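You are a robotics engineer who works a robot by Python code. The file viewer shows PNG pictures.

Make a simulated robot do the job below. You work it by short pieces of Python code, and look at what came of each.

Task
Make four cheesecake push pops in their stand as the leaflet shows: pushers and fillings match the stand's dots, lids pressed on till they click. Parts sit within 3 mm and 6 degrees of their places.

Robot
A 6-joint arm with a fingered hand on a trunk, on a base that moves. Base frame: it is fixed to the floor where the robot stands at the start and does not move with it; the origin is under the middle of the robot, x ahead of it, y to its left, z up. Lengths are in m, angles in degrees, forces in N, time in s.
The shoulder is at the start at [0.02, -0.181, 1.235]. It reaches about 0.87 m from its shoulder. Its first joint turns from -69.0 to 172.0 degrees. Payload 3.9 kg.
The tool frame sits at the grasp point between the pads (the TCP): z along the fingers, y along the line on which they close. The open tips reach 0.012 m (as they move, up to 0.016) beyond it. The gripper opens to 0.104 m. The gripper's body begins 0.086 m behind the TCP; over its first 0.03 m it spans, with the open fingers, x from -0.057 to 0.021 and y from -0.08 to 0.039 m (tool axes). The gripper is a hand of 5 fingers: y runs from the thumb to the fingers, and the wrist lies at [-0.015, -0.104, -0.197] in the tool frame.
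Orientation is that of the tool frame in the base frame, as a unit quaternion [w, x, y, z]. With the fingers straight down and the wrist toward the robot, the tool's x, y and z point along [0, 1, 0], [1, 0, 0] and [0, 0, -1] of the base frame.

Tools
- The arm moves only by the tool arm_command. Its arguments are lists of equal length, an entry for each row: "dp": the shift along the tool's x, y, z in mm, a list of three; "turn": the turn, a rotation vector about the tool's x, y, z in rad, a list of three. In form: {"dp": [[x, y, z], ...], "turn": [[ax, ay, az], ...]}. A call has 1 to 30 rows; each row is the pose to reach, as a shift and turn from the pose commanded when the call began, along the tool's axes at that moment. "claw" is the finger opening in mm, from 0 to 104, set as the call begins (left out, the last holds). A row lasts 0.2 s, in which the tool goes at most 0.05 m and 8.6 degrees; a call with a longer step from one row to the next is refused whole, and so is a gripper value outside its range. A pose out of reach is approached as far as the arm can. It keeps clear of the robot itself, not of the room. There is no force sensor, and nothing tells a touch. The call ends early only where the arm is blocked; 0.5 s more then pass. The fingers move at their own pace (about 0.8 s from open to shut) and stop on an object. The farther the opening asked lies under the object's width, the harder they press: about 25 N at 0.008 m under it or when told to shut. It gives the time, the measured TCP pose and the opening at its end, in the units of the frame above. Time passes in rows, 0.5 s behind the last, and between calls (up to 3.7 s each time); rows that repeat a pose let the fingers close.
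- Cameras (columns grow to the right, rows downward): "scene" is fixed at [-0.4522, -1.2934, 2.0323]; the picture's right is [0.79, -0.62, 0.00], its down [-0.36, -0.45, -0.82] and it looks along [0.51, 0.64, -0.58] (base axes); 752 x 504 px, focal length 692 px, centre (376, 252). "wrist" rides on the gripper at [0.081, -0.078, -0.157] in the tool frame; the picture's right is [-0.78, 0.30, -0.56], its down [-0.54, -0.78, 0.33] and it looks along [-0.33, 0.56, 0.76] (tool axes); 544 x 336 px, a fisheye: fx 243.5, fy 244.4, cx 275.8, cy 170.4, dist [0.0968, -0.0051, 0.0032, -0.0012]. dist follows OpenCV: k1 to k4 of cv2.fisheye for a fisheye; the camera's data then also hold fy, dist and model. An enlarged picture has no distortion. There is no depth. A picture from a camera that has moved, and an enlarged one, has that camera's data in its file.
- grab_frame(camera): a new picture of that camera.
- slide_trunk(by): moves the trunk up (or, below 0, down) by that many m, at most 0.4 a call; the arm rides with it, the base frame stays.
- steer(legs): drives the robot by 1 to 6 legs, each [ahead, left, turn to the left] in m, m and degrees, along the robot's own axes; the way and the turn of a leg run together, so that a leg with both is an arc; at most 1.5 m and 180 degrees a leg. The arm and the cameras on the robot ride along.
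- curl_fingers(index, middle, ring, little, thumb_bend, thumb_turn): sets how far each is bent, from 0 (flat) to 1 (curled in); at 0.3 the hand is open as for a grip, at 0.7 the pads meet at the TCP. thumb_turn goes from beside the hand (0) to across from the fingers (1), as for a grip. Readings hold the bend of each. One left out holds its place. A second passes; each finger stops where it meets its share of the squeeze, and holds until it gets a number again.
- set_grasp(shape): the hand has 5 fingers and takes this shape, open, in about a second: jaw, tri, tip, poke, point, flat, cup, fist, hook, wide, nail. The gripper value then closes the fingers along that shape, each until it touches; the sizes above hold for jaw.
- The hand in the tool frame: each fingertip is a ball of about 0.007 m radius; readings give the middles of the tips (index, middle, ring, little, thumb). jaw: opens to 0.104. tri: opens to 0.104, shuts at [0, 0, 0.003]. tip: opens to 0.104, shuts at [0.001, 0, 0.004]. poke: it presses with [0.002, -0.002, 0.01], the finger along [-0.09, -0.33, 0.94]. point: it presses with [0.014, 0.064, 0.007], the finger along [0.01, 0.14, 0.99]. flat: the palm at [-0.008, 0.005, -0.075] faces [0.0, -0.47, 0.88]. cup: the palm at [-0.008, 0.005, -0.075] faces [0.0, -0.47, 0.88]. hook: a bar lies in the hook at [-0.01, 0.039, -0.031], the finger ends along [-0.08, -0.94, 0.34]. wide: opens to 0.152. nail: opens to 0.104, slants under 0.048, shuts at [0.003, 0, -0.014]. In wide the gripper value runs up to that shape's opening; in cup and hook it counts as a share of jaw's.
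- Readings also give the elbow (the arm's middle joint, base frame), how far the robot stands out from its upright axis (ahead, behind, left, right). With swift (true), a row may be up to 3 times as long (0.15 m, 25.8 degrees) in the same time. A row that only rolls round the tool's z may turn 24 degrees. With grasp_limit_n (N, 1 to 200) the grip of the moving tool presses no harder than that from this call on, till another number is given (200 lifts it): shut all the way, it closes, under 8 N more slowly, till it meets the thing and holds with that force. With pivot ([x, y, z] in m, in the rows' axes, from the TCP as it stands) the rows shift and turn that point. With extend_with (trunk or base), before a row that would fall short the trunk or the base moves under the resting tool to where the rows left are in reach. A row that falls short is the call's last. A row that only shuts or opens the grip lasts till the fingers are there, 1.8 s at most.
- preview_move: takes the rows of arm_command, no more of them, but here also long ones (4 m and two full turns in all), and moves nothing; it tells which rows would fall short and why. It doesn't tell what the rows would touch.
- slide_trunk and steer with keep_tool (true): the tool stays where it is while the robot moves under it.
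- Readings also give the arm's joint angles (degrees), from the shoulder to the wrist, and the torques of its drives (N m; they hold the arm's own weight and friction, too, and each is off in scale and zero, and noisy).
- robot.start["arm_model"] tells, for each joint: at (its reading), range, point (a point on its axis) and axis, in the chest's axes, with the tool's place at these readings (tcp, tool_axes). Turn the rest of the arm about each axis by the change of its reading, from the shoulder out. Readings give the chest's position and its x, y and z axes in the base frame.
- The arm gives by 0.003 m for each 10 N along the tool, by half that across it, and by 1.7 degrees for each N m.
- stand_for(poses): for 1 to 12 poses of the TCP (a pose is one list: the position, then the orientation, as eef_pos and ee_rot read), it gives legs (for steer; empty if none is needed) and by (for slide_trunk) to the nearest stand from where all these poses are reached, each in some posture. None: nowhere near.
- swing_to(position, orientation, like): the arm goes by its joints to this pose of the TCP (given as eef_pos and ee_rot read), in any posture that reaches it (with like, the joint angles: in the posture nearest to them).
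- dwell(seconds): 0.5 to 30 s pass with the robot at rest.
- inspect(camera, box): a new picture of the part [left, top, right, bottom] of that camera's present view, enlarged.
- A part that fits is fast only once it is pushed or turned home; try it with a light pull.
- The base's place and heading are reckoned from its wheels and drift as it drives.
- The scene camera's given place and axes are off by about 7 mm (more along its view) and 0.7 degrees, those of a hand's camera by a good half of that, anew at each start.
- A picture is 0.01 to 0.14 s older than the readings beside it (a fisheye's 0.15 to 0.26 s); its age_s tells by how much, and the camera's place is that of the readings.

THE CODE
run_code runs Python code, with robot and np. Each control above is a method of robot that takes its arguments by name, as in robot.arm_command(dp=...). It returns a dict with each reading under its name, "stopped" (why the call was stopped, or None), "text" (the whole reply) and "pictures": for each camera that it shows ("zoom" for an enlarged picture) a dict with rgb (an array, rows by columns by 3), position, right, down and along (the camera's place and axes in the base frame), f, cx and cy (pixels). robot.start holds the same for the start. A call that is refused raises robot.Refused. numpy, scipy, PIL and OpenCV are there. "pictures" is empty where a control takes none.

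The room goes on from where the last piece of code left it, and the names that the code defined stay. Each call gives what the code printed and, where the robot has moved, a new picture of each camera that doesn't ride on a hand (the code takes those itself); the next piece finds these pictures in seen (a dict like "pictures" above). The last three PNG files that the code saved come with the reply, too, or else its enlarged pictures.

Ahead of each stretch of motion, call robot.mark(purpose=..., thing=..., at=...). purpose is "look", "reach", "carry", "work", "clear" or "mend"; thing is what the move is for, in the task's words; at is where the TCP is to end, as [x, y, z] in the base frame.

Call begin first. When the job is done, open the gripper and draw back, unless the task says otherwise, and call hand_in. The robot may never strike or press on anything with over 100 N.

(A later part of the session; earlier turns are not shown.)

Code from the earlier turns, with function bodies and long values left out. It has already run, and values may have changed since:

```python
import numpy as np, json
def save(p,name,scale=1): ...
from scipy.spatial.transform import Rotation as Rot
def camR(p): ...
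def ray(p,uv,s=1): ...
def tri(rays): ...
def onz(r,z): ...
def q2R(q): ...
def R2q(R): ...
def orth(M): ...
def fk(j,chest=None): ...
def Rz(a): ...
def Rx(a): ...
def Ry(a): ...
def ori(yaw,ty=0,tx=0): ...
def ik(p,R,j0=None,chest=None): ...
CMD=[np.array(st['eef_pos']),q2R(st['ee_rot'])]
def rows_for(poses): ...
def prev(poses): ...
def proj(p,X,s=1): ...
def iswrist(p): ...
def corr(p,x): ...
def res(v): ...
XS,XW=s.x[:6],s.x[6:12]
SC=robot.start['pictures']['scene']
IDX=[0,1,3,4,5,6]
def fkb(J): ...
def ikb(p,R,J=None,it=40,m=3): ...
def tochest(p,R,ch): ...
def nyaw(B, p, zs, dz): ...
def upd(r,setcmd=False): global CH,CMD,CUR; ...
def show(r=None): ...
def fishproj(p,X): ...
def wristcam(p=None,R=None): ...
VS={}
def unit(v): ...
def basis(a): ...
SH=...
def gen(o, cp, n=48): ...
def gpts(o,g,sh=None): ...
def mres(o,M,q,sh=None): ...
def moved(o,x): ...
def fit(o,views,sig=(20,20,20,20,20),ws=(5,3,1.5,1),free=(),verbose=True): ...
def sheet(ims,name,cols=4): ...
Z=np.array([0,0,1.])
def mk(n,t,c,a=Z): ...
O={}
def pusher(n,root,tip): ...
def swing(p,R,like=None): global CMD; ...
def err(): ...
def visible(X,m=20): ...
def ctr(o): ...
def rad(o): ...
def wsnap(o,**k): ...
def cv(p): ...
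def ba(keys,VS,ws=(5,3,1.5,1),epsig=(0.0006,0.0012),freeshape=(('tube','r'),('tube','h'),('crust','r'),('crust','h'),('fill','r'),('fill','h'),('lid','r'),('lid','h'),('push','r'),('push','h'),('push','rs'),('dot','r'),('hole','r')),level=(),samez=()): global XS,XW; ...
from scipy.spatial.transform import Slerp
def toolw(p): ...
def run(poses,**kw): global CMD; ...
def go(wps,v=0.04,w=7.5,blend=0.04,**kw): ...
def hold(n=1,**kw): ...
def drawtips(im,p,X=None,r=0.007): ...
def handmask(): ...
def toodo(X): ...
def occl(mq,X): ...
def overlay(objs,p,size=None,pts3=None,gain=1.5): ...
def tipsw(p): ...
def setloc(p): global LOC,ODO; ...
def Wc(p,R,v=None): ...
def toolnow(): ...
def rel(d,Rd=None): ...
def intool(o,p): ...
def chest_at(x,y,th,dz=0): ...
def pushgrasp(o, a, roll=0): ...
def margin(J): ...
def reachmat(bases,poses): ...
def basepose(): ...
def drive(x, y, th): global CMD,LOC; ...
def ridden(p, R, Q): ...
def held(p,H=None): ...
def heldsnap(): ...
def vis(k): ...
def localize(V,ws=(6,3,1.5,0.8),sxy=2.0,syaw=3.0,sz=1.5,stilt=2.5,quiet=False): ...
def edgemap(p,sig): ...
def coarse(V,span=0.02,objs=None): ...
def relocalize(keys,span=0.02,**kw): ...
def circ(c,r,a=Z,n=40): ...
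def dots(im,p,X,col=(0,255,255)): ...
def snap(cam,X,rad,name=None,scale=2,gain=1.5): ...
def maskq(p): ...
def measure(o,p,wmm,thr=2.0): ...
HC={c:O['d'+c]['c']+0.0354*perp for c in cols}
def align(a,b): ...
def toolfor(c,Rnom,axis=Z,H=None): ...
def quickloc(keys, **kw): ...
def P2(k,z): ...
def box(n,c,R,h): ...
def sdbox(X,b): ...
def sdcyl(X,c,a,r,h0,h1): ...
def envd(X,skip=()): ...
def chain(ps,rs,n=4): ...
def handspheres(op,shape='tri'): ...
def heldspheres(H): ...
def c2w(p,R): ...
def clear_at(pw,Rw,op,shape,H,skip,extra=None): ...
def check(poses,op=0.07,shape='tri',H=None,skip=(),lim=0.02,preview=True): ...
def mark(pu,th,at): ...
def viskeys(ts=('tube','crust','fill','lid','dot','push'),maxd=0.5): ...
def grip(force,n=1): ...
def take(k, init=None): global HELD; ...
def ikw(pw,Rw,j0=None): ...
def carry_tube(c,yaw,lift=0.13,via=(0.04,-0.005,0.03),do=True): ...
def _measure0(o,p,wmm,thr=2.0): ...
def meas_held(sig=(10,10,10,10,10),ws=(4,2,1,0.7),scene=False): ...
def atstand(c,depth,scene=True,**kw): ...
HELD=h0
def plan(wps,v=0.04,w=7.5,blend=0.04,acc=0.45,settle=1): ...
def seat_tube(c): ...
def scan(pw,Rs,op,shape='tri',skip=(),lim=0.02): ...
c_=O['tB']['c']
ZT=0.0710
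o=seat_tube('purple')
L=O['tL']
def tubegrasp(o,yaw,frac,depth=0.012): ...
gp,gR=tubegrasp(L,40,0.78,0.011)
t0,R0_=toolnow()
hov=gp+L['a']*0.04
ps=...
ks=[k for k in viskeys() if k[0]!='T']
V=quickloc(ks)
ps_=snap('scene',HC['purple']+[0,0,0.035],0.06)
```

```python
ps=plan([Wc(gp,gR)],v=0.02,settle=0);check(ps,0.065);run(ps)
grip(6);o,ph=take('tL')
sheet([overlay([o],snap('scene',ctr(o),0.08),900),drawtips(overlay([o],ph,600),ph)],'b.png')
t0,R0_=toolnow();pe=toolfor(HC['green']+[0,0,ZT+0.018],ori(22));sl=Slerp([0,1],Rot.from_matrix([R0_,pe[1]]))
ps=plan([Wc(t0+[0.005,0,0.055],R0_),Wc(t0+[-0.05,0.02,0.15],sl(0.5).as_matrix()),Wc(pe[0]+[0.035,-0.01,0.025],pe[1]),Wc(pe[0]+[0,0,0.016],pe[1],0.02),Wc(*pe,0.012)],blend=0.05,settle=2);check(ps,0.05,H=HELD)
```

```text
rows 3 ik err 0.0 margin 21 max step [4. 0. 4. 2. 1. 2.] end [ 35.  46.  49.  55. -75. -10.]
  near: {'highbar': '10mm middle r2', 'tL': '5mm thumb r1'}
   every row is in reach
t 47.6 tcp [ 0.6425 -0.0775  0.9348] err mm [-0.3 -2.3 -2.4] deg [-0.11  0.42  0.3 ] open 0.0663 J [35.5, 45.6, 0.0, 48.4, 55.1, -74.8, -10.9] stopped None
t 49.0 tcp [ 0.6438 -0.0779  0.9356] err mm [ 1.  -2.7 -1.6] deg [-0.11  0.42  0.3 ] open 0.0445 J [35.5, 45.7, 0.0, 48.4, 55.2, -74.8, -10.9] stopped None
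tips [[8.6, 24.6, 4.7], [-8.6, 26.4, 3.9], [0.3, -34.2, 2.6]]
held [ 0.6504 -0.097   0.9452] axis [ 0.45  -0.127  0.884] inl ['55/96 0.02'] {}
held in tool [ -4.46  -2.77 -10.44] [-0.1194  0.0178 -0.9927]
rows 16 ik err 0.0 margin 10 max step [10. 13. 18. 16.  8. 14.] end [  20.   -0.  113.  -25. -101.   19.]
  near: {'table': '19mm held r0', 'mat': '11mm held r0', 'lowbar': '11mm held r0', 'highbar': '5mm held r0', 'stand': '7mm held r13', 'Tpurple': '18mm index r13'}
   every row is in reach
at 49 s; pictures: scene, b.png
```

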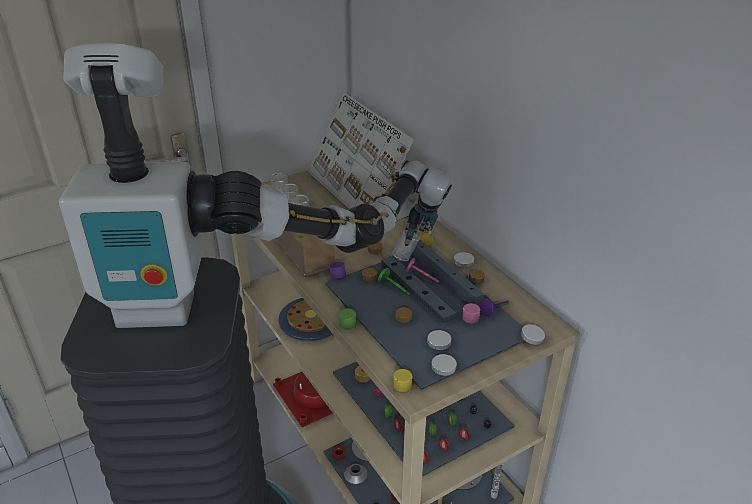

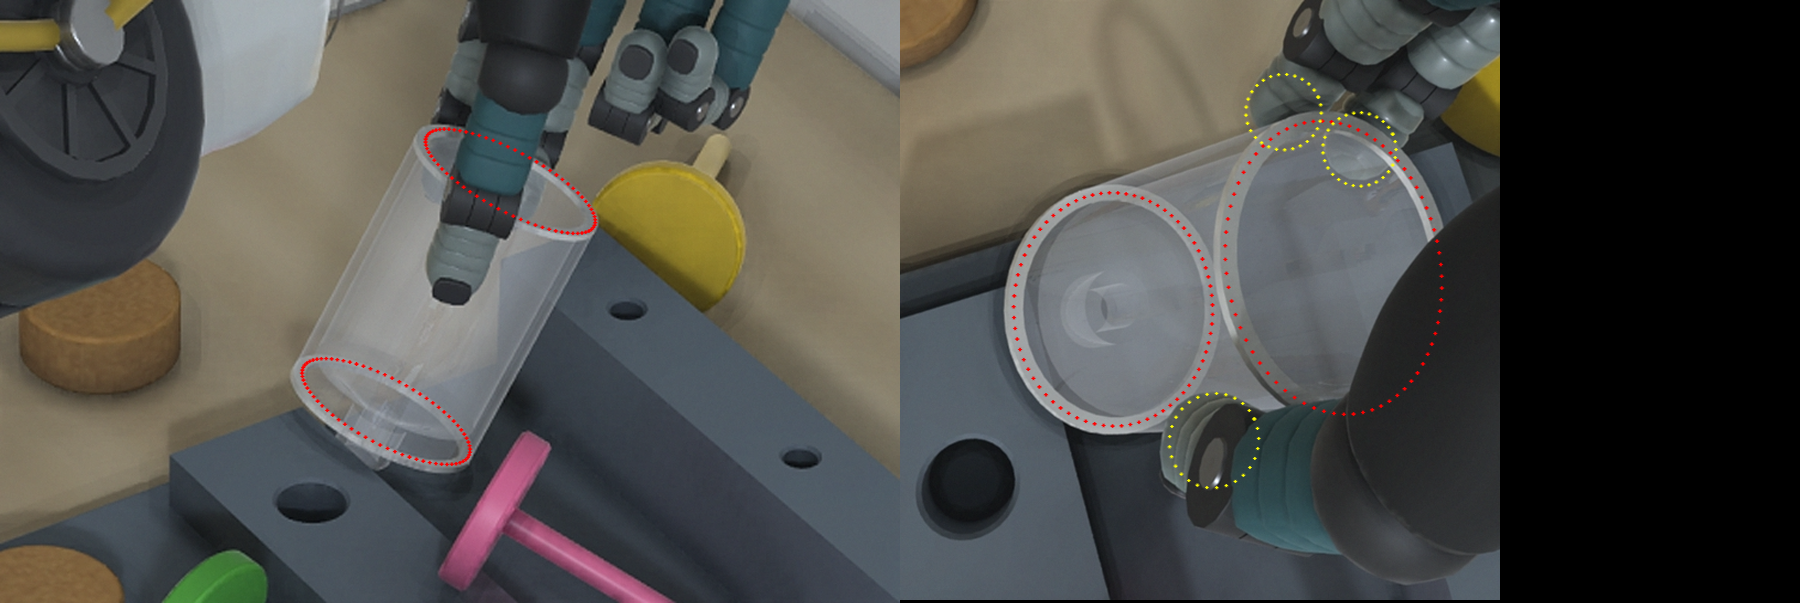

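```python
ps=plan([Wc(t0+[0.005,0,0.055],R0_),Wc(t0+[-0.05,0.02,0.15],sl(0.5).as_matrix()),Wc(pe[0]+[0.035,-0.01,0.028],pe[1]),Wc(pe[0]+[0,0,0.018],pe[1],0.02),Wc(pe[0]+[0,0,0.002],pe[1],0.012)],v=0.033,w=6,blend=0.05,settle=2)
mark('carry','fourth tube to the green hole',HC['green']+[0,0,0.06]);run(ps)
V,o=atstand('green',0.082,ws=(6,4,2,1,0.7))
for k in('Tyellow','Tpurple'):
    if k in V: O[k]=fit(O[k],[V[k],snap('scene',ctr(O[k]),0.06)],sig=(2,2,1,1,1));print((O[k]['c']-HC[k[1:]])*1000)
```

```text
t 53.1 tcp [0.4172 0.0694 1.0495] err mm [ 0.5 -3.5  0.4] deg [-0.03  0.33  0.33] open 0.0424 J [20.0, 0.6, 0.0, 113.1, -24.2, -101.1, 18.4] stopped None
loc shift mm [-1.  -0.   1.4] mrad [ 0.4 -0.6 -2.5] tool [0.4191 0.0585 1.0514] fv:18/27 dpink:24/24 dyellow:24/24 dpurple:24/24 dgreen:24/24 Tpink:95/96 Tyellow:96/96 Tpurple:93/96
  off plan mm [-0.94 -1.56  2.49] deg [-0.03 -0.04  0.12]
held [0.4184 0.054  1.0617] axis [ 0.008 -0.012  1.   ] inl ['56/96 0.07', '85/96 0.06'] {}
held in tool [-5.13 -2.22 -9.82] [-0.1343  0.0207 -0.9907]
low end - hole [-0.77 -1.02 10.98] axis [ 0.0077 -0.0123  0.9999]
Tyellow [0.4407 0.1968 1.0398] axis [-0.001  0.001  1.   ] inl ['96/96 0.04', '70/96 0.05'] {}
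[-0.3202 -1.5041 71.0561]
Tpurple [0.4296 0.1278 1.0397] axis [-0.001  0.     1.   ] inl ['95/96 0.05', '73/96 0.08'] {}
[-0.1526  0.6209 70.9689]
at 53 s; pictures: scene, b.png
```

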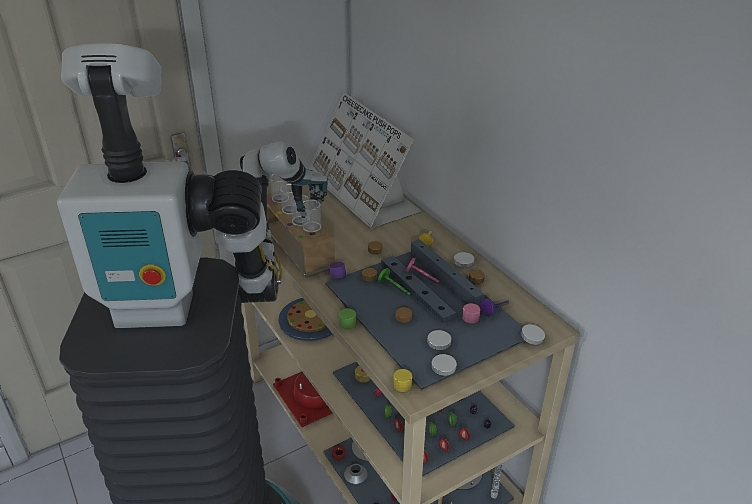

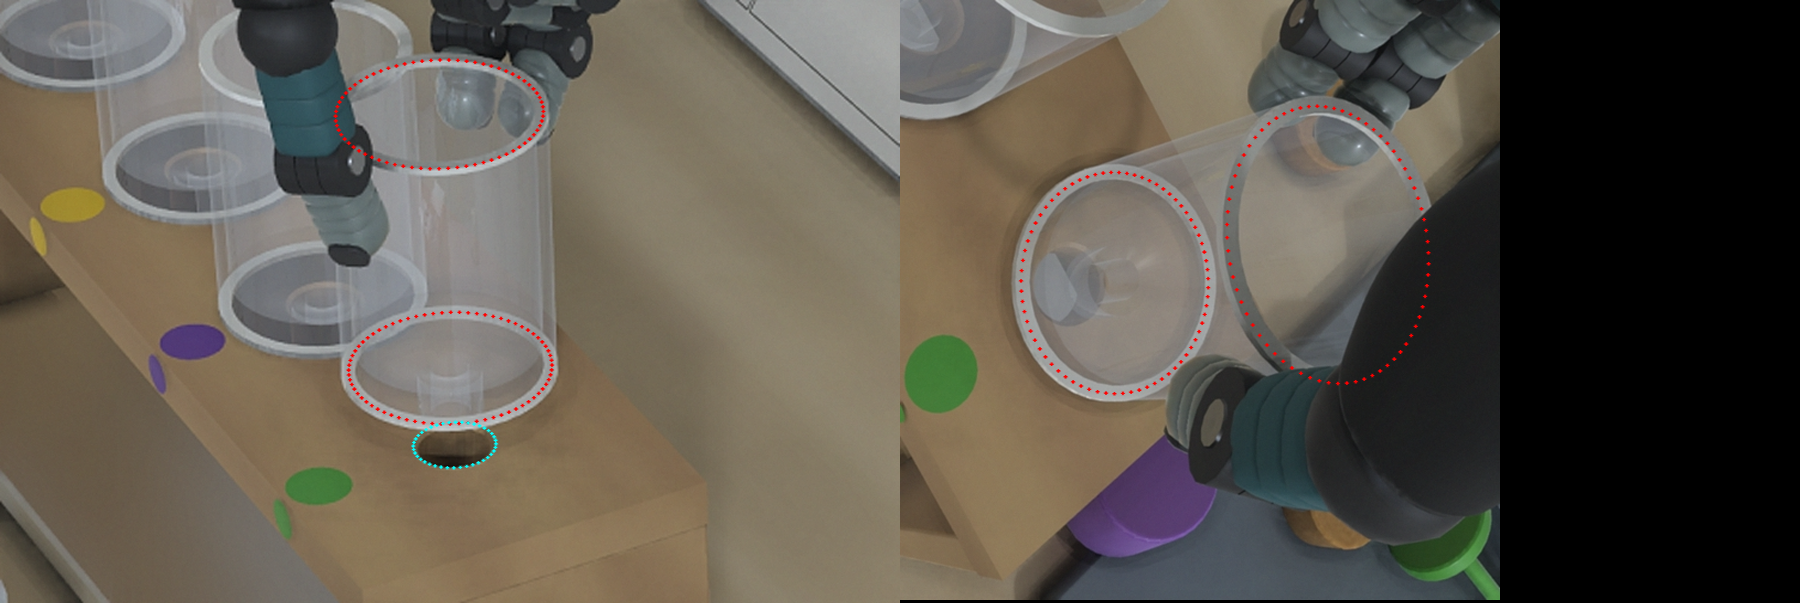

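```python
def seat_tube(c):
    Rn=LOC['R']
    run(plan([Wc(*toolfor(HC[c]+[0,0,ZT+0.014],Rn)),Wc(*toolfor(HC[c]+[0,0,ZT-0.0005],Rn))],v=0.007,settle=2))
    V,o=atstand(c,ZT);return o
o=seat_tube('green');O['Tgreen']=dict(o,n='Tgreen')
for k in('py','pv'): O[k]=fit(O[k],VS[k],ws=(3,1.5,1))
for k in('pg','pp','py','pv'):
    print(k)
    scan(None,{(a_,r_):pushgrasp(O[k],a_,r_) for a_ in((-40,-50,-60) if k in('pg','pp') else (-45,-55,45,55)) for r_ in(0,-15,15)},0.054,'tip',skip=(k,),lim=0.014)
```

```text
t 54.6 tcp [0.4177 0.071  1.0267] err mm [ 0.8 -3.8  0.1] deg [0.45 0.24 0.35] open 0.0424 J [17.7, 0.1, 0.0, 111.1, -25.0, -96.9, 19.6] stopped None
loc shift mm [-0.3  0.1  0.7] mrad [-1.9  0.1 -0. ] tool [0.4207 0.0605 1.0285] fv:12/22 dpink:24/24 dyellow:24/24 dpurple:24/24 dgreen:24/24 Tyellow:96/96 Tpurple:91/96
  off plan mm [ 1.39  0.07 -0.38] deg [ 0.28 -0.15 -0.04]
held [0.4196 0.0563 1.0397] axis [-0.002  0.001  1.   ] inl ['56/96 0.09', '87/96 0.06'] {}
held in tool [ -4.95  -2.4  -10.74] [-0.1293  0.0231 -0.9913]
low end - hole [ 1.22  0.18 -0.03] axis [-0.0023  0.0007  1.    ]
py [ 0.7156 -0.0868  0.8914] axis [-0.763 -0.581  0.283] inl ['29/56 0.37', '53/74 0.16', '77/86 0.24', '42/92 0.09'] {}
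pv [ 0.6325 -0.4089  0.8919] axis [-0.957 -0.051  0.284] inl ['77/80 0.11', '75/82 0.12', '64/80 0.29', '33/94 0.55'] {}
pg
(-40, 0) [  4  19  87 -32 -85  32] 0 {'mat': '14 index', 'lowbar': '1 index', 'stand': '-22 cam', 'Tgreen': '-5 cam'}
(-40, -15) [ 10  22  84 -19 -92  19] 0 {'table': '13 index', 'mat': '5 index', 'lowbar': '-4 index', 'stand': '-4 cam', 'Tgreen': '-5 cam'}
(-40, 15) [  0  16  85 -47 -79  47] 0 {'table': '14 thumb', 'mat': '6 thumb', 'lowbar': '9 index', 'stand': '-25 cam', 'c2': '13 thumb', 'Tgreen': '2 cam'}
(-50, 0) [  0  24  94 -20 -84  37] 0 {'mat': '14 index', 'lowbar': '1 index', 'stand': '10 cam', 'Tgreen': '10 cam'}
(-50, -15) [  6  28  90  -5 -92  26] 0 {'table': '13 index', 'mat': '5 index', 'lowbar': '-4 index', 'Tgreen': '12 cam'}
(-50, 15) [ -5  20  93 -37 -76  51] 0 {'table': '14 thumb', 'mat': '6 thumb', 'lowbar': '9 index', 'stand': '-5 cam', 'Tgreen': '13 cam'}
(-60, 0) [ -6  31 100  -8 -81  46] 0 {'mat': '14 index', 'lowbar': '1 index'}
(-60, -15) [  2  35  95   9 -89  35] 0 {'table': '13 index', 'mat': '5 index', 'lowbar': '-4 index'}
(-60, 15) [-10  26  99 -28 -72  58] 0 {'table': '14 thumb', 'mat': '6 thumb', 'lowbar': '9 index'}
pp
(-40, 0) [ -4  40  92  -2 -67  28] 0 {}
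(-40, -15) [  4  40  87  10 -76  10] 0 {}
(-40, 15) [ -9  37  91 -20 -60  47] 0 {'lowbar': '7 thumb'}
(-50, 0) [ -9  48  94  11 -62  35] 0 {}
(-50, -15) [  2  46  88  24 -73  15] 0 {}
(-50, 15) [-15  44  95  -9 -54  55] 0 {'lowbar': '7 thumb'}
(-60, 0) [-15  56  95  24 -52  41] 0 {}
(-60, -15) [  0  53  87  39 -68  18] 0 {}
(-60, 15) [-22  53  95  -2 -43  66] 0 {'lowbar': '7 thumb'}
py
(-45, 0) [  48   45   22   73  -69 -134] 45 {}
(-45, -15) [  51   42   21   58  -67 -137] 29 {'table': '12 index', 'highbar': '10 index'}
(-45, 15) [  44   48   22   88  -69 -131] 61 {'table': '13 thumb'}
(-55, 0) [  50   44   22   65  -72 -126] 59 {}
(-55, -15) [  53   40   20   49  -70 -128] 43 {'table': '12 index'}
(-55, 15) [  46   47   22   81  -73 -123] 76 {'table': '13 thumb', 'wallB': '14 wrist'}
(45, 0) [ 32  28  41 -20 -56 115] 0 {'highbar': '-10 curled'}
(45, -15) [ 30  25  37 -40 -52 121] 0 {'table': '12 thumb', 'highbar': '-7 curled'}
(45, 15) [ 35  32  41  -2 -59 111] 0 {'table': '12 index', 'highbar': '-13 curled'}
(55, 0) [ 44  27  25 -22 -58 107] 0 {'highbar': '0 curled'}
(55, -15) [ 40  24  24 -41 -55 114] 0 {'table': '13 thumb', 'highbar': '2 curled'}
(55, 15) [ 55  30  10  -8 -53 101] 0 {'table': '12 index', 'highbar': '-4 curled'}
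pv
(-45, 0) [-10  61  14 -36  66  29] 0 {'mat': '13 index', 'highbar': '-12 index'}
(-45, -15) [ -38   82   53  150  -38 -129] 0 {'table': '13 index', 'mat': '4 index', 'highbar': '-10 index', 'fp': '11 index'}
(-45, 15) [ -6  58   6 -27  73  27] 15 {'table': '13 thumb', 'mat': '5 thumb', 'highbar': '-10 index'}
(-55, 0) [   8   68   19  117  -71 -125] 6 {'mat': '13 index', 'highbar': '-14 index'}
(-55, -15) [ -16   74   45  118  -56 -111] 0 {'table': '13 index', 'mat': '5 index', 'highbar': '-11 index'}
(-55, 15) [ -3  60   5 -36  76  36] 30 {'table': '13 thumb', 'mat': '5 thumb', 'highbar': '-10 index'}
(45, 0) [-25  61  77  19 -73 159] 0 {'mat': '13 thumb', 'highbar': '-13 thumb', 'fp': '1 curled'}
(45, -15) [-15  51  70  -2 -79 148] 0 {'table': '13 thumb', 'mat': '5 thumb', 'highbar': '-10 thumb', 'fp': '2 curled'}
(45, 15) [-41  75  80  42 -56 172] 2 {'table': '13 index', 'mat': '5 index', 'highbar': '-9 thumb', 'fp': '1 curled'}
(55, 0) [-17  60  72  26 -78 144] 0 {'mat': '13 index', 'highbar': '-13 thumb', 'fp': '10 curled'}
(55, -15) [ -7  50  65   2 -84 135] 0 {'table': '13 thumb', 'mat': '5 thumb', 'highbar': '-11 thumb', 'fp': '11 curled'}
(55, 15) [-32  73  75  52 -62 153] 0 {'table': '13 index', 'mat': '5 index', 'highbar': '-9 thumb', 'fp': '9 curled'}
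at 55 s; pictures: scene, b.png
```

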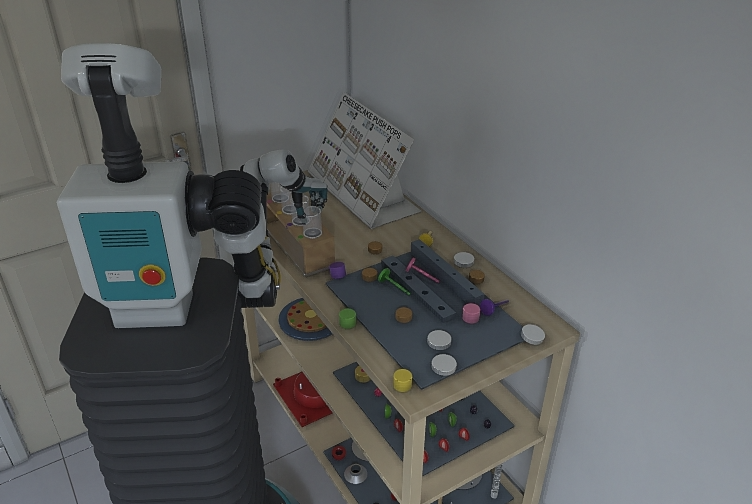

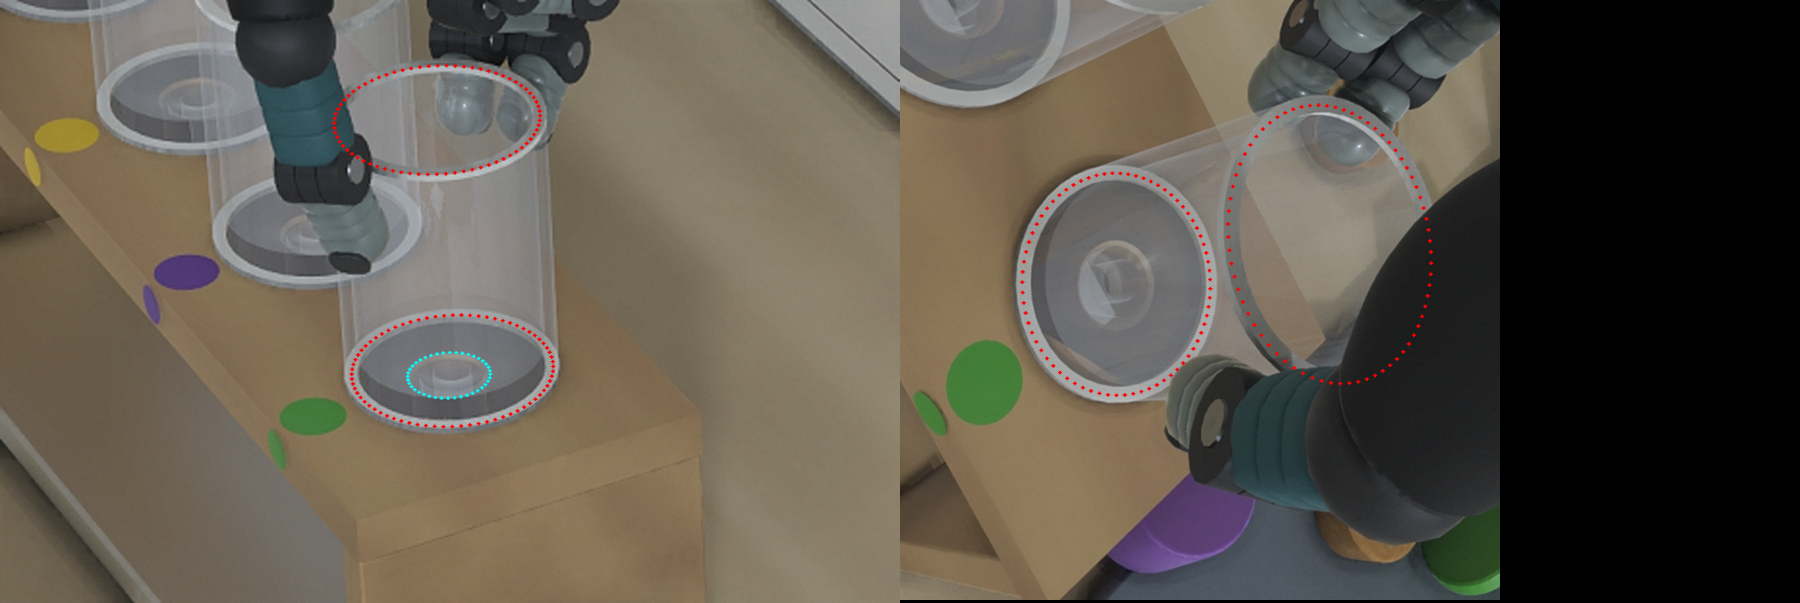

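```python
def armsph(j):
    jn=np.array(CUR['joint angles'],float);off=fk(jn)[0]-CMD[0];P=(fk(j)[2]-off-LOC['cp'])@LOC['Ro'].T+LOC['t']
    return np.array(chain([P[0],P[1],P[3],P[4],P[5]],[0.075,0.075,0.065,0.05,0.055],6))
def scenevis(X,pw,Rw,j,op=0.041,shape='tip'):
    S,N=handspheres(op,shape);S=S[[n!='cam' for n in N]];A=np.r_[armsph(j),np.c_[pw+S[:,:3]@Rw.T,S[:,3]]];o=np.array(corr(SC,XS)['position']);out=[]
    for x in np.atleast_2d(X):
        d=unit(x-o);t=(A[:,:3]-o)@d;dist=np.linalg.norm(np.cross(A[:,:3]-o,d),axis=1)-A[:,3];out.append(dist[t<np.linalg.norm(x-o)].min())
    return np.round(np.array(out)*1000)
def inspose(c,yaw,a,zf=1.056):
    R=ori(yaw,-a);return np.r_[O['T'+c]['c'][:2],zf-0.004]-R@[0.0005,0,0.004],R
for c,a_,ys in [('pink',-47,(0,15,30,45,60,75)),('green',-60,(-15,0,15,30,45,60,75))]:
    for yaw in ys:
        p_,R=inspose(c,yaw,a_);d=clear_at(p_,R,0.054,'tip',None,());j,e=ikw(p_,R,[30,10,0,90,30,-50,0]);j2,e2=ikw(p_+[0,0,0.1],R,j)
        print(c,yaw,np.round(j[IDX]).astype(int),round(e),np.round(j2[IDX]).astype(int),round(e2),{k:'%.0f %s'%(v[0]*1000,v[1]) for k,v in d.items() if v[0]<0.02},'scene',scenevis([np.r_[p_[:2],z] for z in(0.975,1.0,1.03,1.07)],p_+[0,0,0.025],R,j))
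```

```text
pink 0 [ 26  -4  90 -15 -61  72] 0 [ 35  -5  97 -14 -76  68] 0 {'Tpink': '7 thumb', 'Tyellow': '1 curled'} scene [ -7. -13. -24. -38.]
pink 15 [ 28   3  91   7 -62  56] 0 [ 36   4  98   7 -77  58] 0 {'Tpink': '7 thumb', 'Tyellow': '5 curled'} scene [-38. -48. -34. -24.]
pink 30 [ 31  11  88  29 -64  41] 0 [ 39  12  94  28 -78  47] 0 {'Tpink': '7 thumb', 'Tyellow': '18 curled'} scene [-17. -10.  -1.  -6.]
pink 45 [ 37  16  78  47 -69  24] 0 [ 44  17  85  46 -80  33] 0 {'Tpink': '7 thumb', 'Tyellow': '15 thumb'} scene [-5.  4. 17. -9.]
pink 60 [ 48  17  61  59 -76   5] 0 [ 53  19  69  58 -85  16] 0 {'Tpink': '7 thumb', 'Tyellow': '12 thumb'} scene [-34. -19.  -2.  -3.]
pink 75 [ 69  16  21  62 -81 -23] 6 [ 69  17  40  62 -91  -7] 0 {'Tpink': '7 thumb', 'Tyellow': '10 thumb'} scene [-25. -36. -54. -55.]
green -15 [-12  12 126 -20 -54 104] 0 [ -1  16 138 -12 -76  98] 0 {'Tgreen': '7 thumb'} scene [ -2.  -9. -21. -22.]
green 0 [-18  32 126  -2 -43 106] 0 [-19  58 136   2 -54 130] 0 {'Tgreen': '7 thumb'} scene [-40. -45. -39. -23.]
green 15 [-22  49 122  15 -27 104] 0 [-24  73 128   2 -32 138] 22 {'Tgreen': '7 thumb'} scene [-22.  -9.   5.  -9.]
green 30 [-22  63 118  53 -16  74] 0 [-24  82 107 -28   8 172] 21 {'Tgreen': '7 thumb'} scene [-60. -45. -27.  -6.]
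green 45 [ -9  66 108 108 -31  22] 0 [-16 100 108 164 -20  -6] 0 {'Tpurple': '19 index', 'Tgreen': '7 thumb'} scene [-65. -59. -41. -16.]
green 60 [  6  56  94 112 -59   8] 0 [  9  69 102 120 -56  17] 0 {'Tpurple': '13 index', 'Tgreen': '7 thumb'} scene [-59. -50. -32.  -7.]
green 75 [ 22  46  79 108 -85  -1] 0 [ 26  54  88 114 -84  11] 0 {'Tpurple': '10 index', 'Tgreen': '7 thumb'} scene [-50. -42. -31.  -9.]
at 55 s; pictures: none, as the robot has not moved
```

```python
def slerp(Ra,Rb,f): return Slerp([0,1],Rot.from_matrix([Ra,Rb]))(f).as_matrix()
gp,gR=pushgrasp(O['pp'],-47);hov=gp-gR[:,2]*0.03+[0,0,0.025]
t0,R0_=toolnow()
ps=plan([Wc(t0+[0,0,0.045],R0_),Wc(np.r_[(t0[:2]*0.3+hov[:2]*0.7)+[0.02,0],1.07],slerp(R0_,gR,0.5)),Wc(hov,gR,0.03)],settle=0);check(ps,0.066)
mark('reach','pink pusher',gp)
run([tuple(CMD)]+ps,claw=65)
upd(robot.set_grasp(shape='tip'));show()
ks=[k for k in viskeys() if k[0] not in 'Td'];print(ks)
V=quickloc(ks)
w=robot.grab_frame(camera='wrist')['pictures']['wrist'];save(w,'w.png',2)
ps_=snap('scene',LOC['t']+[0,0,0.02],0.1)
sheet([drawtips(overlay([O['pp']],ps_,1100),ps_,tipsw(V['pp'])),drawtips(overlay([O['pp']],V['pp'],700),V['pp'])],'b.png')
```

```text
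rows 12 ik err 0.0 margin 9 max step [ 6. 10.  3.  9.  7.  5.] end [ -8.  52. 102.  13. -71.  36.]
  near: {'Tpurple': '17mm index r0', 'Tgreen': '4mm thumb r0'}
   every row is in reach
t 58.9 tcp [ 0.5845 -0.1385  0.96  ] err mm [ 0.4 -4.7 -1.5] deg [-0.    0.25  0.36] open 0.0674 J [-8.5, 52.0, 0.0, 102.4, 12.5, -71.3, 35.6] stopped None
stopped None
time_s 59.8
eef_pos [0.5844, -0.1385, 0.9599]
ee_rot [0.159, 0.498, 0.847, -0.097]
opening 0.0912
bend [0.32, 0.9, 0.95, 0.96, 0.33, 0.98]
fingertips [[0.0, 0.0582, 0.0018], [-0.0094, -0.0037, -0.0417], [-0.025, -0.0066, -0.0564], [-0.0357, -0.0093, -0.0621], [-0.0007, -0.0587, 0.0022]]
joint angles [-8.5, 52.0, 0.0, 102.4, 12.5, -71.3, 35.7]
joint torques [7.59, 12.02, 2.15, 5.26, -1.1, 0.63, 0.08]
trunk travel left (down, up) [-0.446, 0.011]
robot x, y, heading [-0.0996, -0.1348, 55.3]
chest position [-0.1117, -0.1649, 1.3437]
['c2', 'c3', 'lA', 'pg', 'pp', 'pv', 'py']
loc shift mm [0.5 2.8 1.6] mrad [-1.3  2.7  0.1] tool [ 0.5841 -0.1509  0.9622] c2:54/54 c3:54/54 lA:9/11 pg:81/88 pp:64/72 pv:27/39 py:67/71
  off plan mm [-0.58 -0.31 -1.22] deg [-0.34  0.23 -0.04]
at 62 s; pictures: scene, w.png
```

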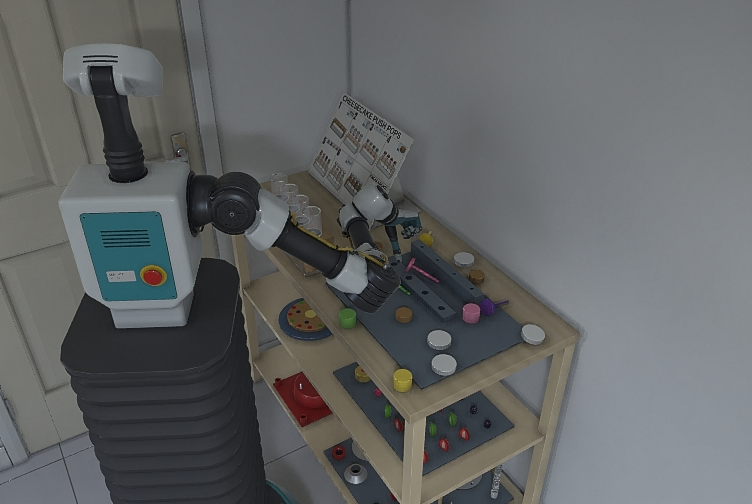

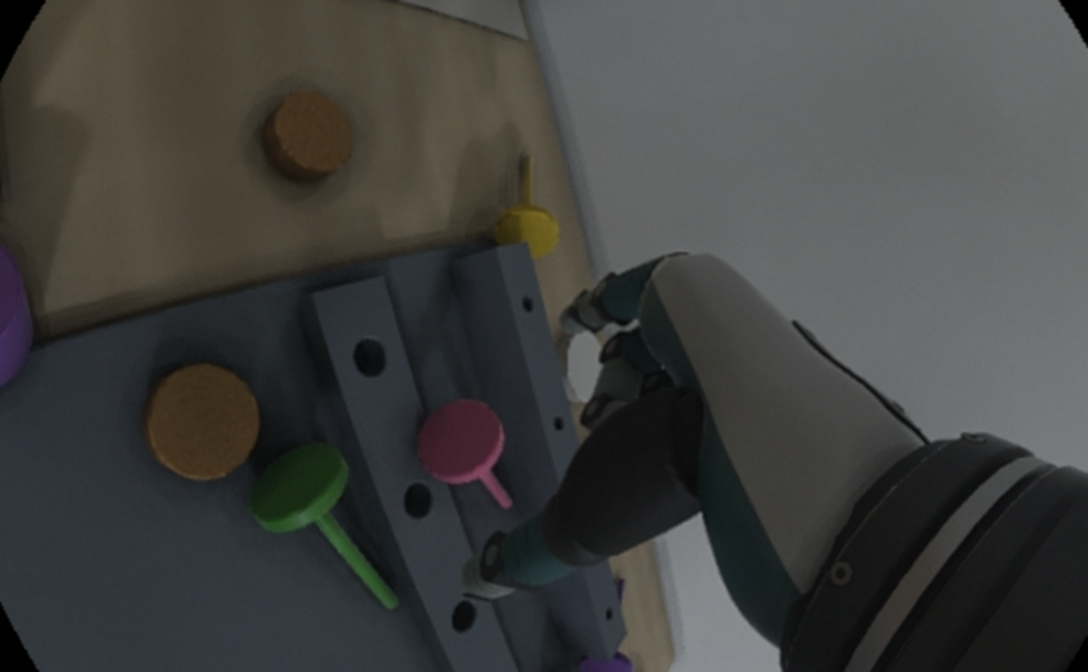

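View /workdir/runs/start0/b.png

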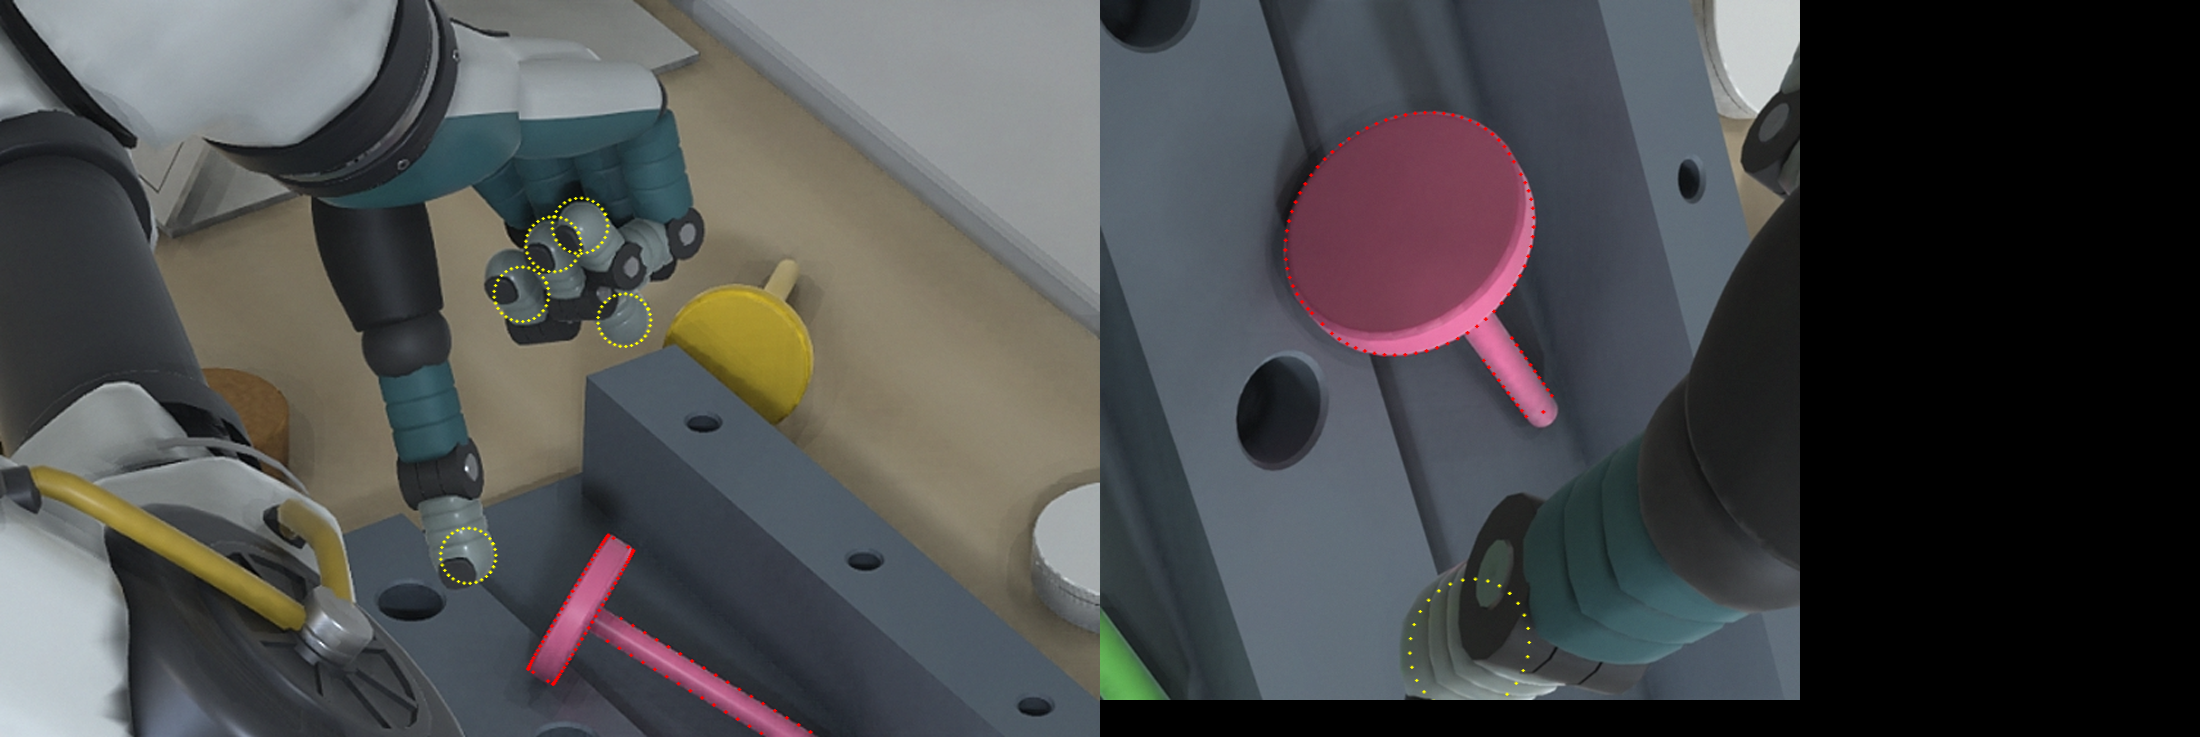

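```python
for k in('pp','pg','py'): VS[k].append(V[k])
def pushgrasp(o,a,roll=0,tip=np.array([0.0,0,0.0036])):
    s=-o['a'];h=unit(np.cross(Z,s));dn=np.cross(h,s);dn=dn if dn[2]<0 else -dn
    Rr=Rot.from_rotvec(s*np.radians(roll)).as_matrix();dn=Rr@dn
    z=np.cos(np.radians(abs(a)))*s+np.sin(np.radians(abs(a)))*dn
    x=np.sign(a)*(np.sin(np.radians(abs(a)))*s-np.cos(np.radians(abs(a)))*dn);R=np.c_[x,np.cross(z,x),z]
    return o['c']+s*0.0038-R@tip,R
gp,gR=pushgrasp(O['pp'],-47)
ps=plan([Wc(gp-gR[:,2]*0.012+[0,0,0.008],gR),Wc(gp,gR,0.012)],v=0.02,settle=2);check(ps,0.056,'tip');run(ps,claw=56);print(CUR['fingertips'])
def rimcheck(k,ks=None):
    V=quickloc(ks or [x for x in viskeys() if x[0] not in 'Td' and (x!='lA')]+([] if vis(k) else [k]));o=O[k];p=V[k];T=tipsw(p)[[0,4]];t,R=toolw(p)
    s=-o['a'];h=unit(R[:,1]-s*(R[:,1]@s));u=np.cross(s,h);u*=np.sign(u[2]);c=o['c']+s*0.0038
    print('tips rel. disc middle (axial, across, up) mm',[np.round([(x-c)@s*1e3,(x-c)@h*1e3,(x-c)@u*1e3],1).tolist() for x in T])
    ps_=snap('scene',c,0.07);pw=snap('wrist',c,0.05)
    sheet([drawtips(overlay([o],ps_,1100),ps_,T),drawtips(overlay([o],pw,740),pw,T)],'b.png',1);return V,c-T.mean(0)
V,dc=rimcheck('pp')
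```

```text
rows 7 ik err 0.0 margin 42 max step [0. 2. 2. 2. 2. 1.] end [ -8.  45.  94.   7. -64.  33.]
  near: {'lowbar': '15mm thumb r4', 'pp': '7mm thumb r4'}
   every row is in reach
t 65.9 tcp [ 0.5897 -0.1444  0.9065] err mm [ 0.  -1.9 -2.8] deg [-0.03  0.27  0.12] open 0.0549 J [-7.0, 44.7, 0.0, 93.7, 6.9, -63.8, 32.3] stopped None
[[0.0005, 0.0352, 0.0042], [-0.0097, -0.0043, -0.0467], [-0.025, -0.0066, -0.0564], [-0.0375, -0.0081, -0.0625], [-0.0003, -0.036, 0.0031]]
loc shift mm [-0.9 -2.2  1.7] mrad [ 0.6  3.  -0.1] tool [ 0.5896 -0.158   0.9095] c2:54/54 c3:53/54 pg:81/86 py:63/66 pp:27/32
  off plan mm [ 0.09  1.71 -0.46] deg [ 0.19  0.15 -0.11]
tips rel. disc middle (axial, across, up) mm [[-1.1, 36.1, -1.8], [-1.4, -35.1, -0.4]]
at 66 s; pictures: scene, b.png
```

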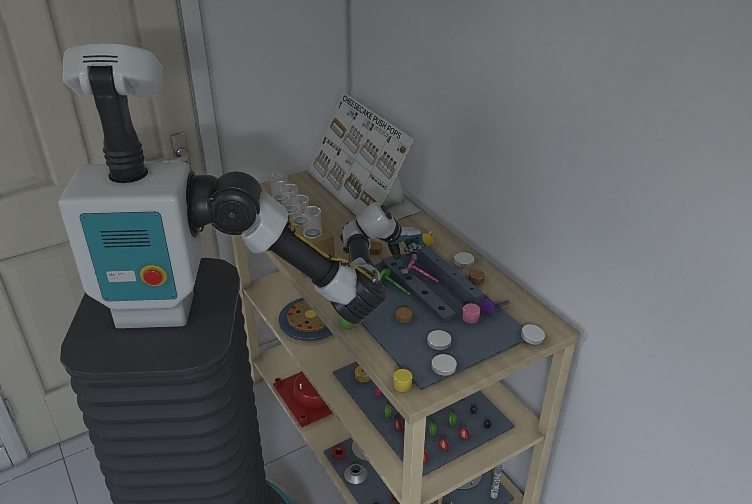

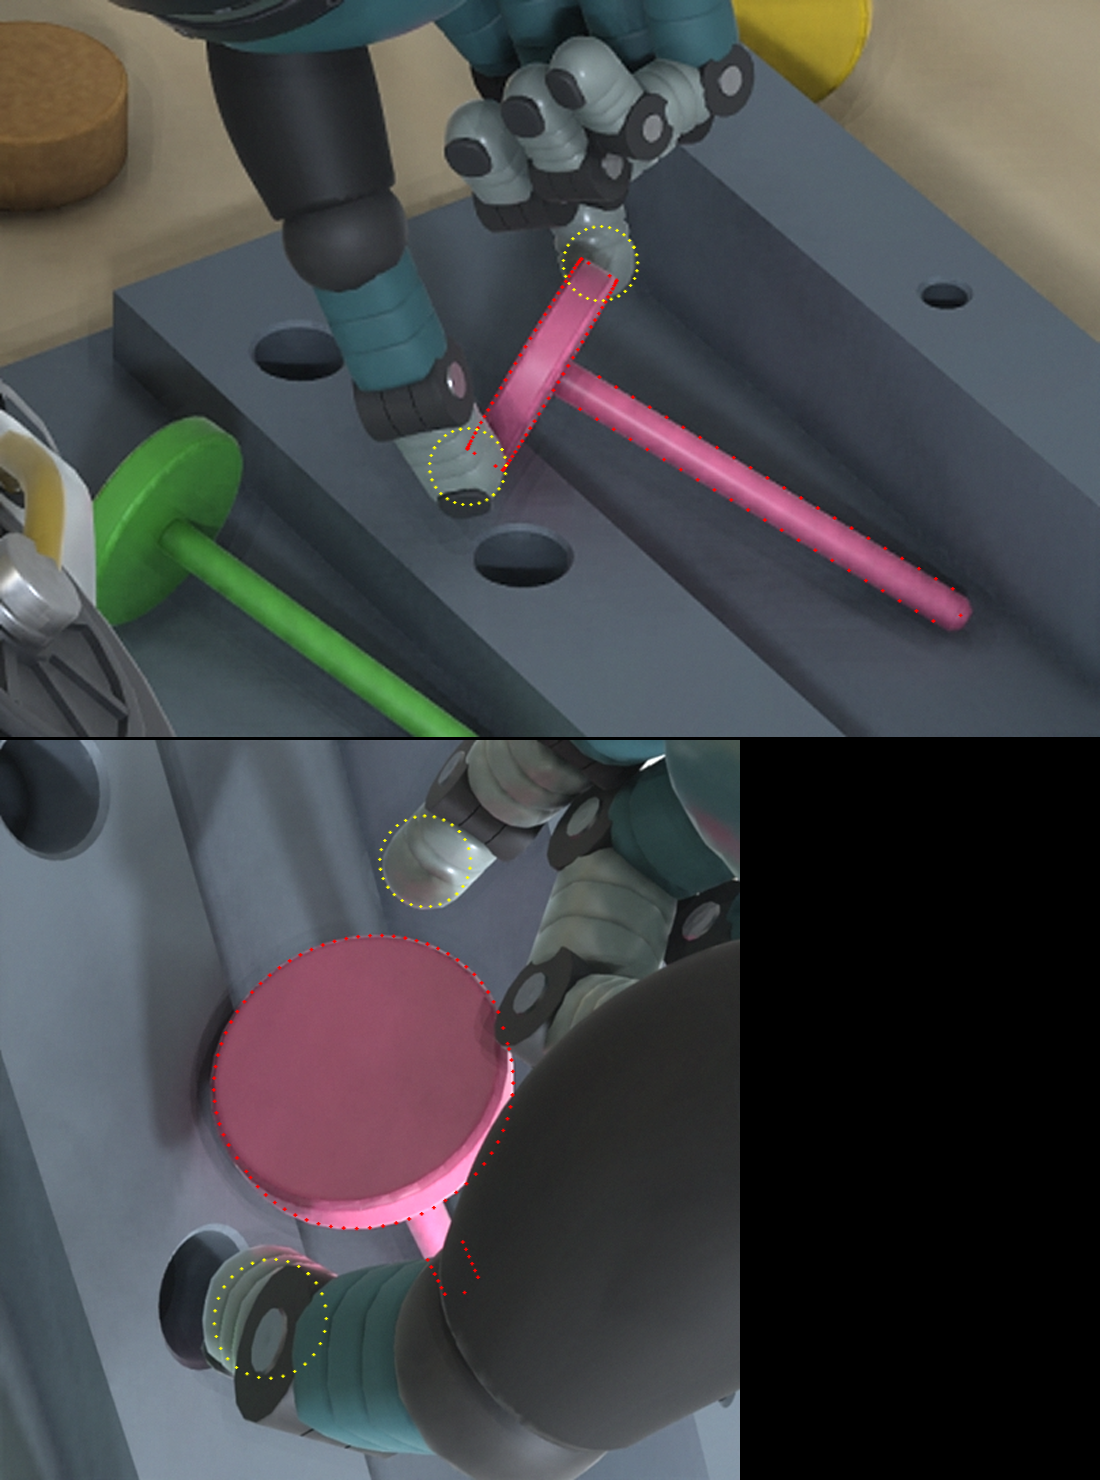

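```python
SH['push']['L']=0.0955
t0,R0_=toolnow();q=Wc(t0+dc,R0_)
run([q,q,q],claw=0,grasp_limit_n=6);print(CUR['fingertips'])
V=quickloc(['c2','c3','pg','py'])
t,R=toolnow();o=O.pop('pp');HELD=dict(t='push',c=R.T@(o['c']-t),a=R.T@o['a'],k='pp')
def pushview(o,ph=None,sz=0.075):
    ps_=snap('scene',ctr(o),sz);pw=snap('wrist',o['c']-o['a']*0.02,0.05);T=tipsw(pw)[[0,4]]
    s=-o['a'];t,R=toolw(pw);h=unit(R[:,1]-s*(R[:,1]@s));u=np.cross(s,h);c=o['c']+s*0.0038
    print('tips rel. disc (axial, across, other)',[np.round([(x-c)@s*1e3,(x-c)@h*1e3,(x-c)@u*1e3],1).tolist() for x in T],'a angle',np.round(np.degrees(np.arctan2(-HELD['a'][0],-HELD['a'][2])),1))
    sheet([drawtips(overlay([o],ps_,1100),ps_,T),drawtips(overlay([o],pw,740),pw,T)],'b.png',2)
o,ph=meas_held(scene=True);pushview(o)
```

```text
t 67.0 tcp [ 0.5905 -0.1471  0.9081] err mm [ 0.5 -3.  -1.7] deg [-0.03  0.27  0.12] open 0.0376 J [-7.4, 45.2, 0.0, 93.8, 7.2, -63.6, 32.7] stopped None
[[-0.0007, 0.0256, 0.0045], [-0.009, -0.0039, -0.0483], [-0.025, -0.0066, -0.0564], [-0.0375, -0.0081, -0.0625], [0.0003, -0.0278, 0.0033]]
loc shift mm [1.  0.5 0.7] mrad [1.2 3.6 1.2] tool [ 0.5901 -0.1595  0.9092] c2:54/54 c3:53/54 pg:79/86 py:63/66
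  off plan mm [ 0.17  0.18 -0.88] deg [ 0.04 -0.02  0.02]
held [ 0.5885 -0.1577  0.9076] axis [-0.437  0.823  0.364] inl ['24/66 0.19', '78/96 0.06'] {}
held in tool [ 2.73 -0.62  0.64] [ 0.7397  0.0014 -0.6729]
tips rel. disc (axial, across, other) [[1.3, 26.2, -0.5], [-0.2, -27.2, -0.3]] a angle -47.7
at 67 s; pictures: scene
```

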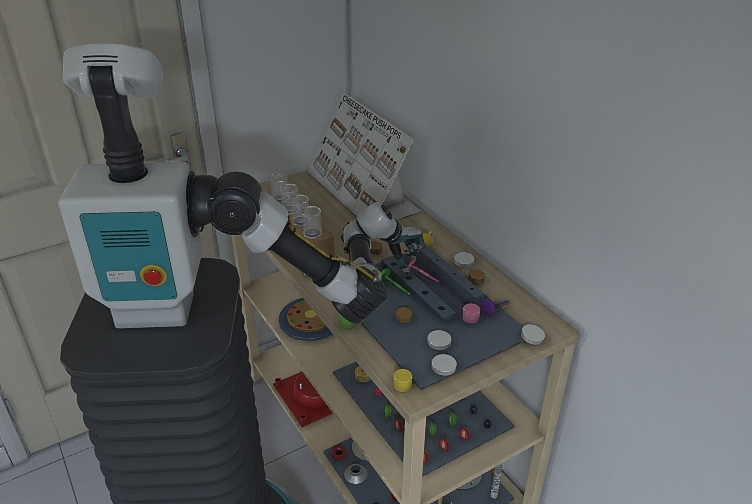

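```python
def pushview(o,sz=0.075):
    ps_=snap('scene',ctr(o),sz);pw=snap('wrist',o['c']-o['a']*0.025,0.055);T=tipsw(pw)[[0,4]]
    s=-o['a'];t,R=toolw(pw);h=unit(R[:,1]-s*(R[:,1]@s));u=np.cross(s,h);c=o['c']+s*0.0038
    print('tips rel. disc (axial, across, other)',[np.round([(x-c)@s*1e3,(x-c)@h*1e3,(x-c)@u*1e3],1).tolist() for x in T],'a angle',np.round(np.degrees(np.arctan2(-HELD['a'][0],-HELD['a'][2])),1))
    sheet([drawtips(overlay([o],ps_,980),ps_,T),drawtips(overlay([o],pw,660),pw,T)],'b.png',2)
t0,R0_=toolnow();tc_=O['Tpink']['c'];pe=toolfor(np.r_[tc_[:2],1.158],ori(43,47.5))
ps=plan([Wc(t0+[0,0,0.06],R0_,0.025),Wc(np.array([0.585,-0.03,1.10]),slerp(R0_,pe[1],0.6)),Wc(np.array([0.52,0.19,1.165]),pe[1]),Wc(*pe,0.025)],v=0.04,w=6.5,blend=0.07,settle=2);check(ps,0.041,'tip',H=HELD)
mark('carry','pink pusher into its tube',np.r_[tc_[:2],1.055]);run(ps);print(CUR['fingertips'])
w=robot.grab_frame(camera='wrist')['pictures']['wrist'];save(w,'w.png',2)
ks=viskeys();print(ks)
ph=heldsnap();pushview(held(ph))
```

```text
rows 23 ik err 0.0 margin 36 max step [ 8.  8.  3. 10.  6.  5.] end [ 43.  16.  86.  44. -79.  35.]
  near: {'table': '14mm held r0', 'mat': '6mm held r0', 'lowbar': '7mm held r0', 'highbar': '11mm held r0'}
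   every row is in reach
t 72.5 tcp [0.4469 0.2759 1.1557] err mm [-0.5 -5.3 -1.4] deg [0.33 0.12 0.38] open 0.0356 J [42.6, 16.6, 0.0, 87.3, 44.4, -79.0, 35.0] stopped None
[[-0.0003, 0.0244, 0.0041], [-0.0095, -0.0026, -0.0587], [-0.0248, -0.0044, -0.065], [-0.0372, -0.0045, -0.0705], [0.0012, -0.027, 0.0032]]
['dpink']
tips rel. disc (axial, across, other) [[0.7, 25.0, -0.5], [-0.9, -26.4, -0.9]] a angle -47.7
at 73 s; pictures: scene, w.png, b.png
```

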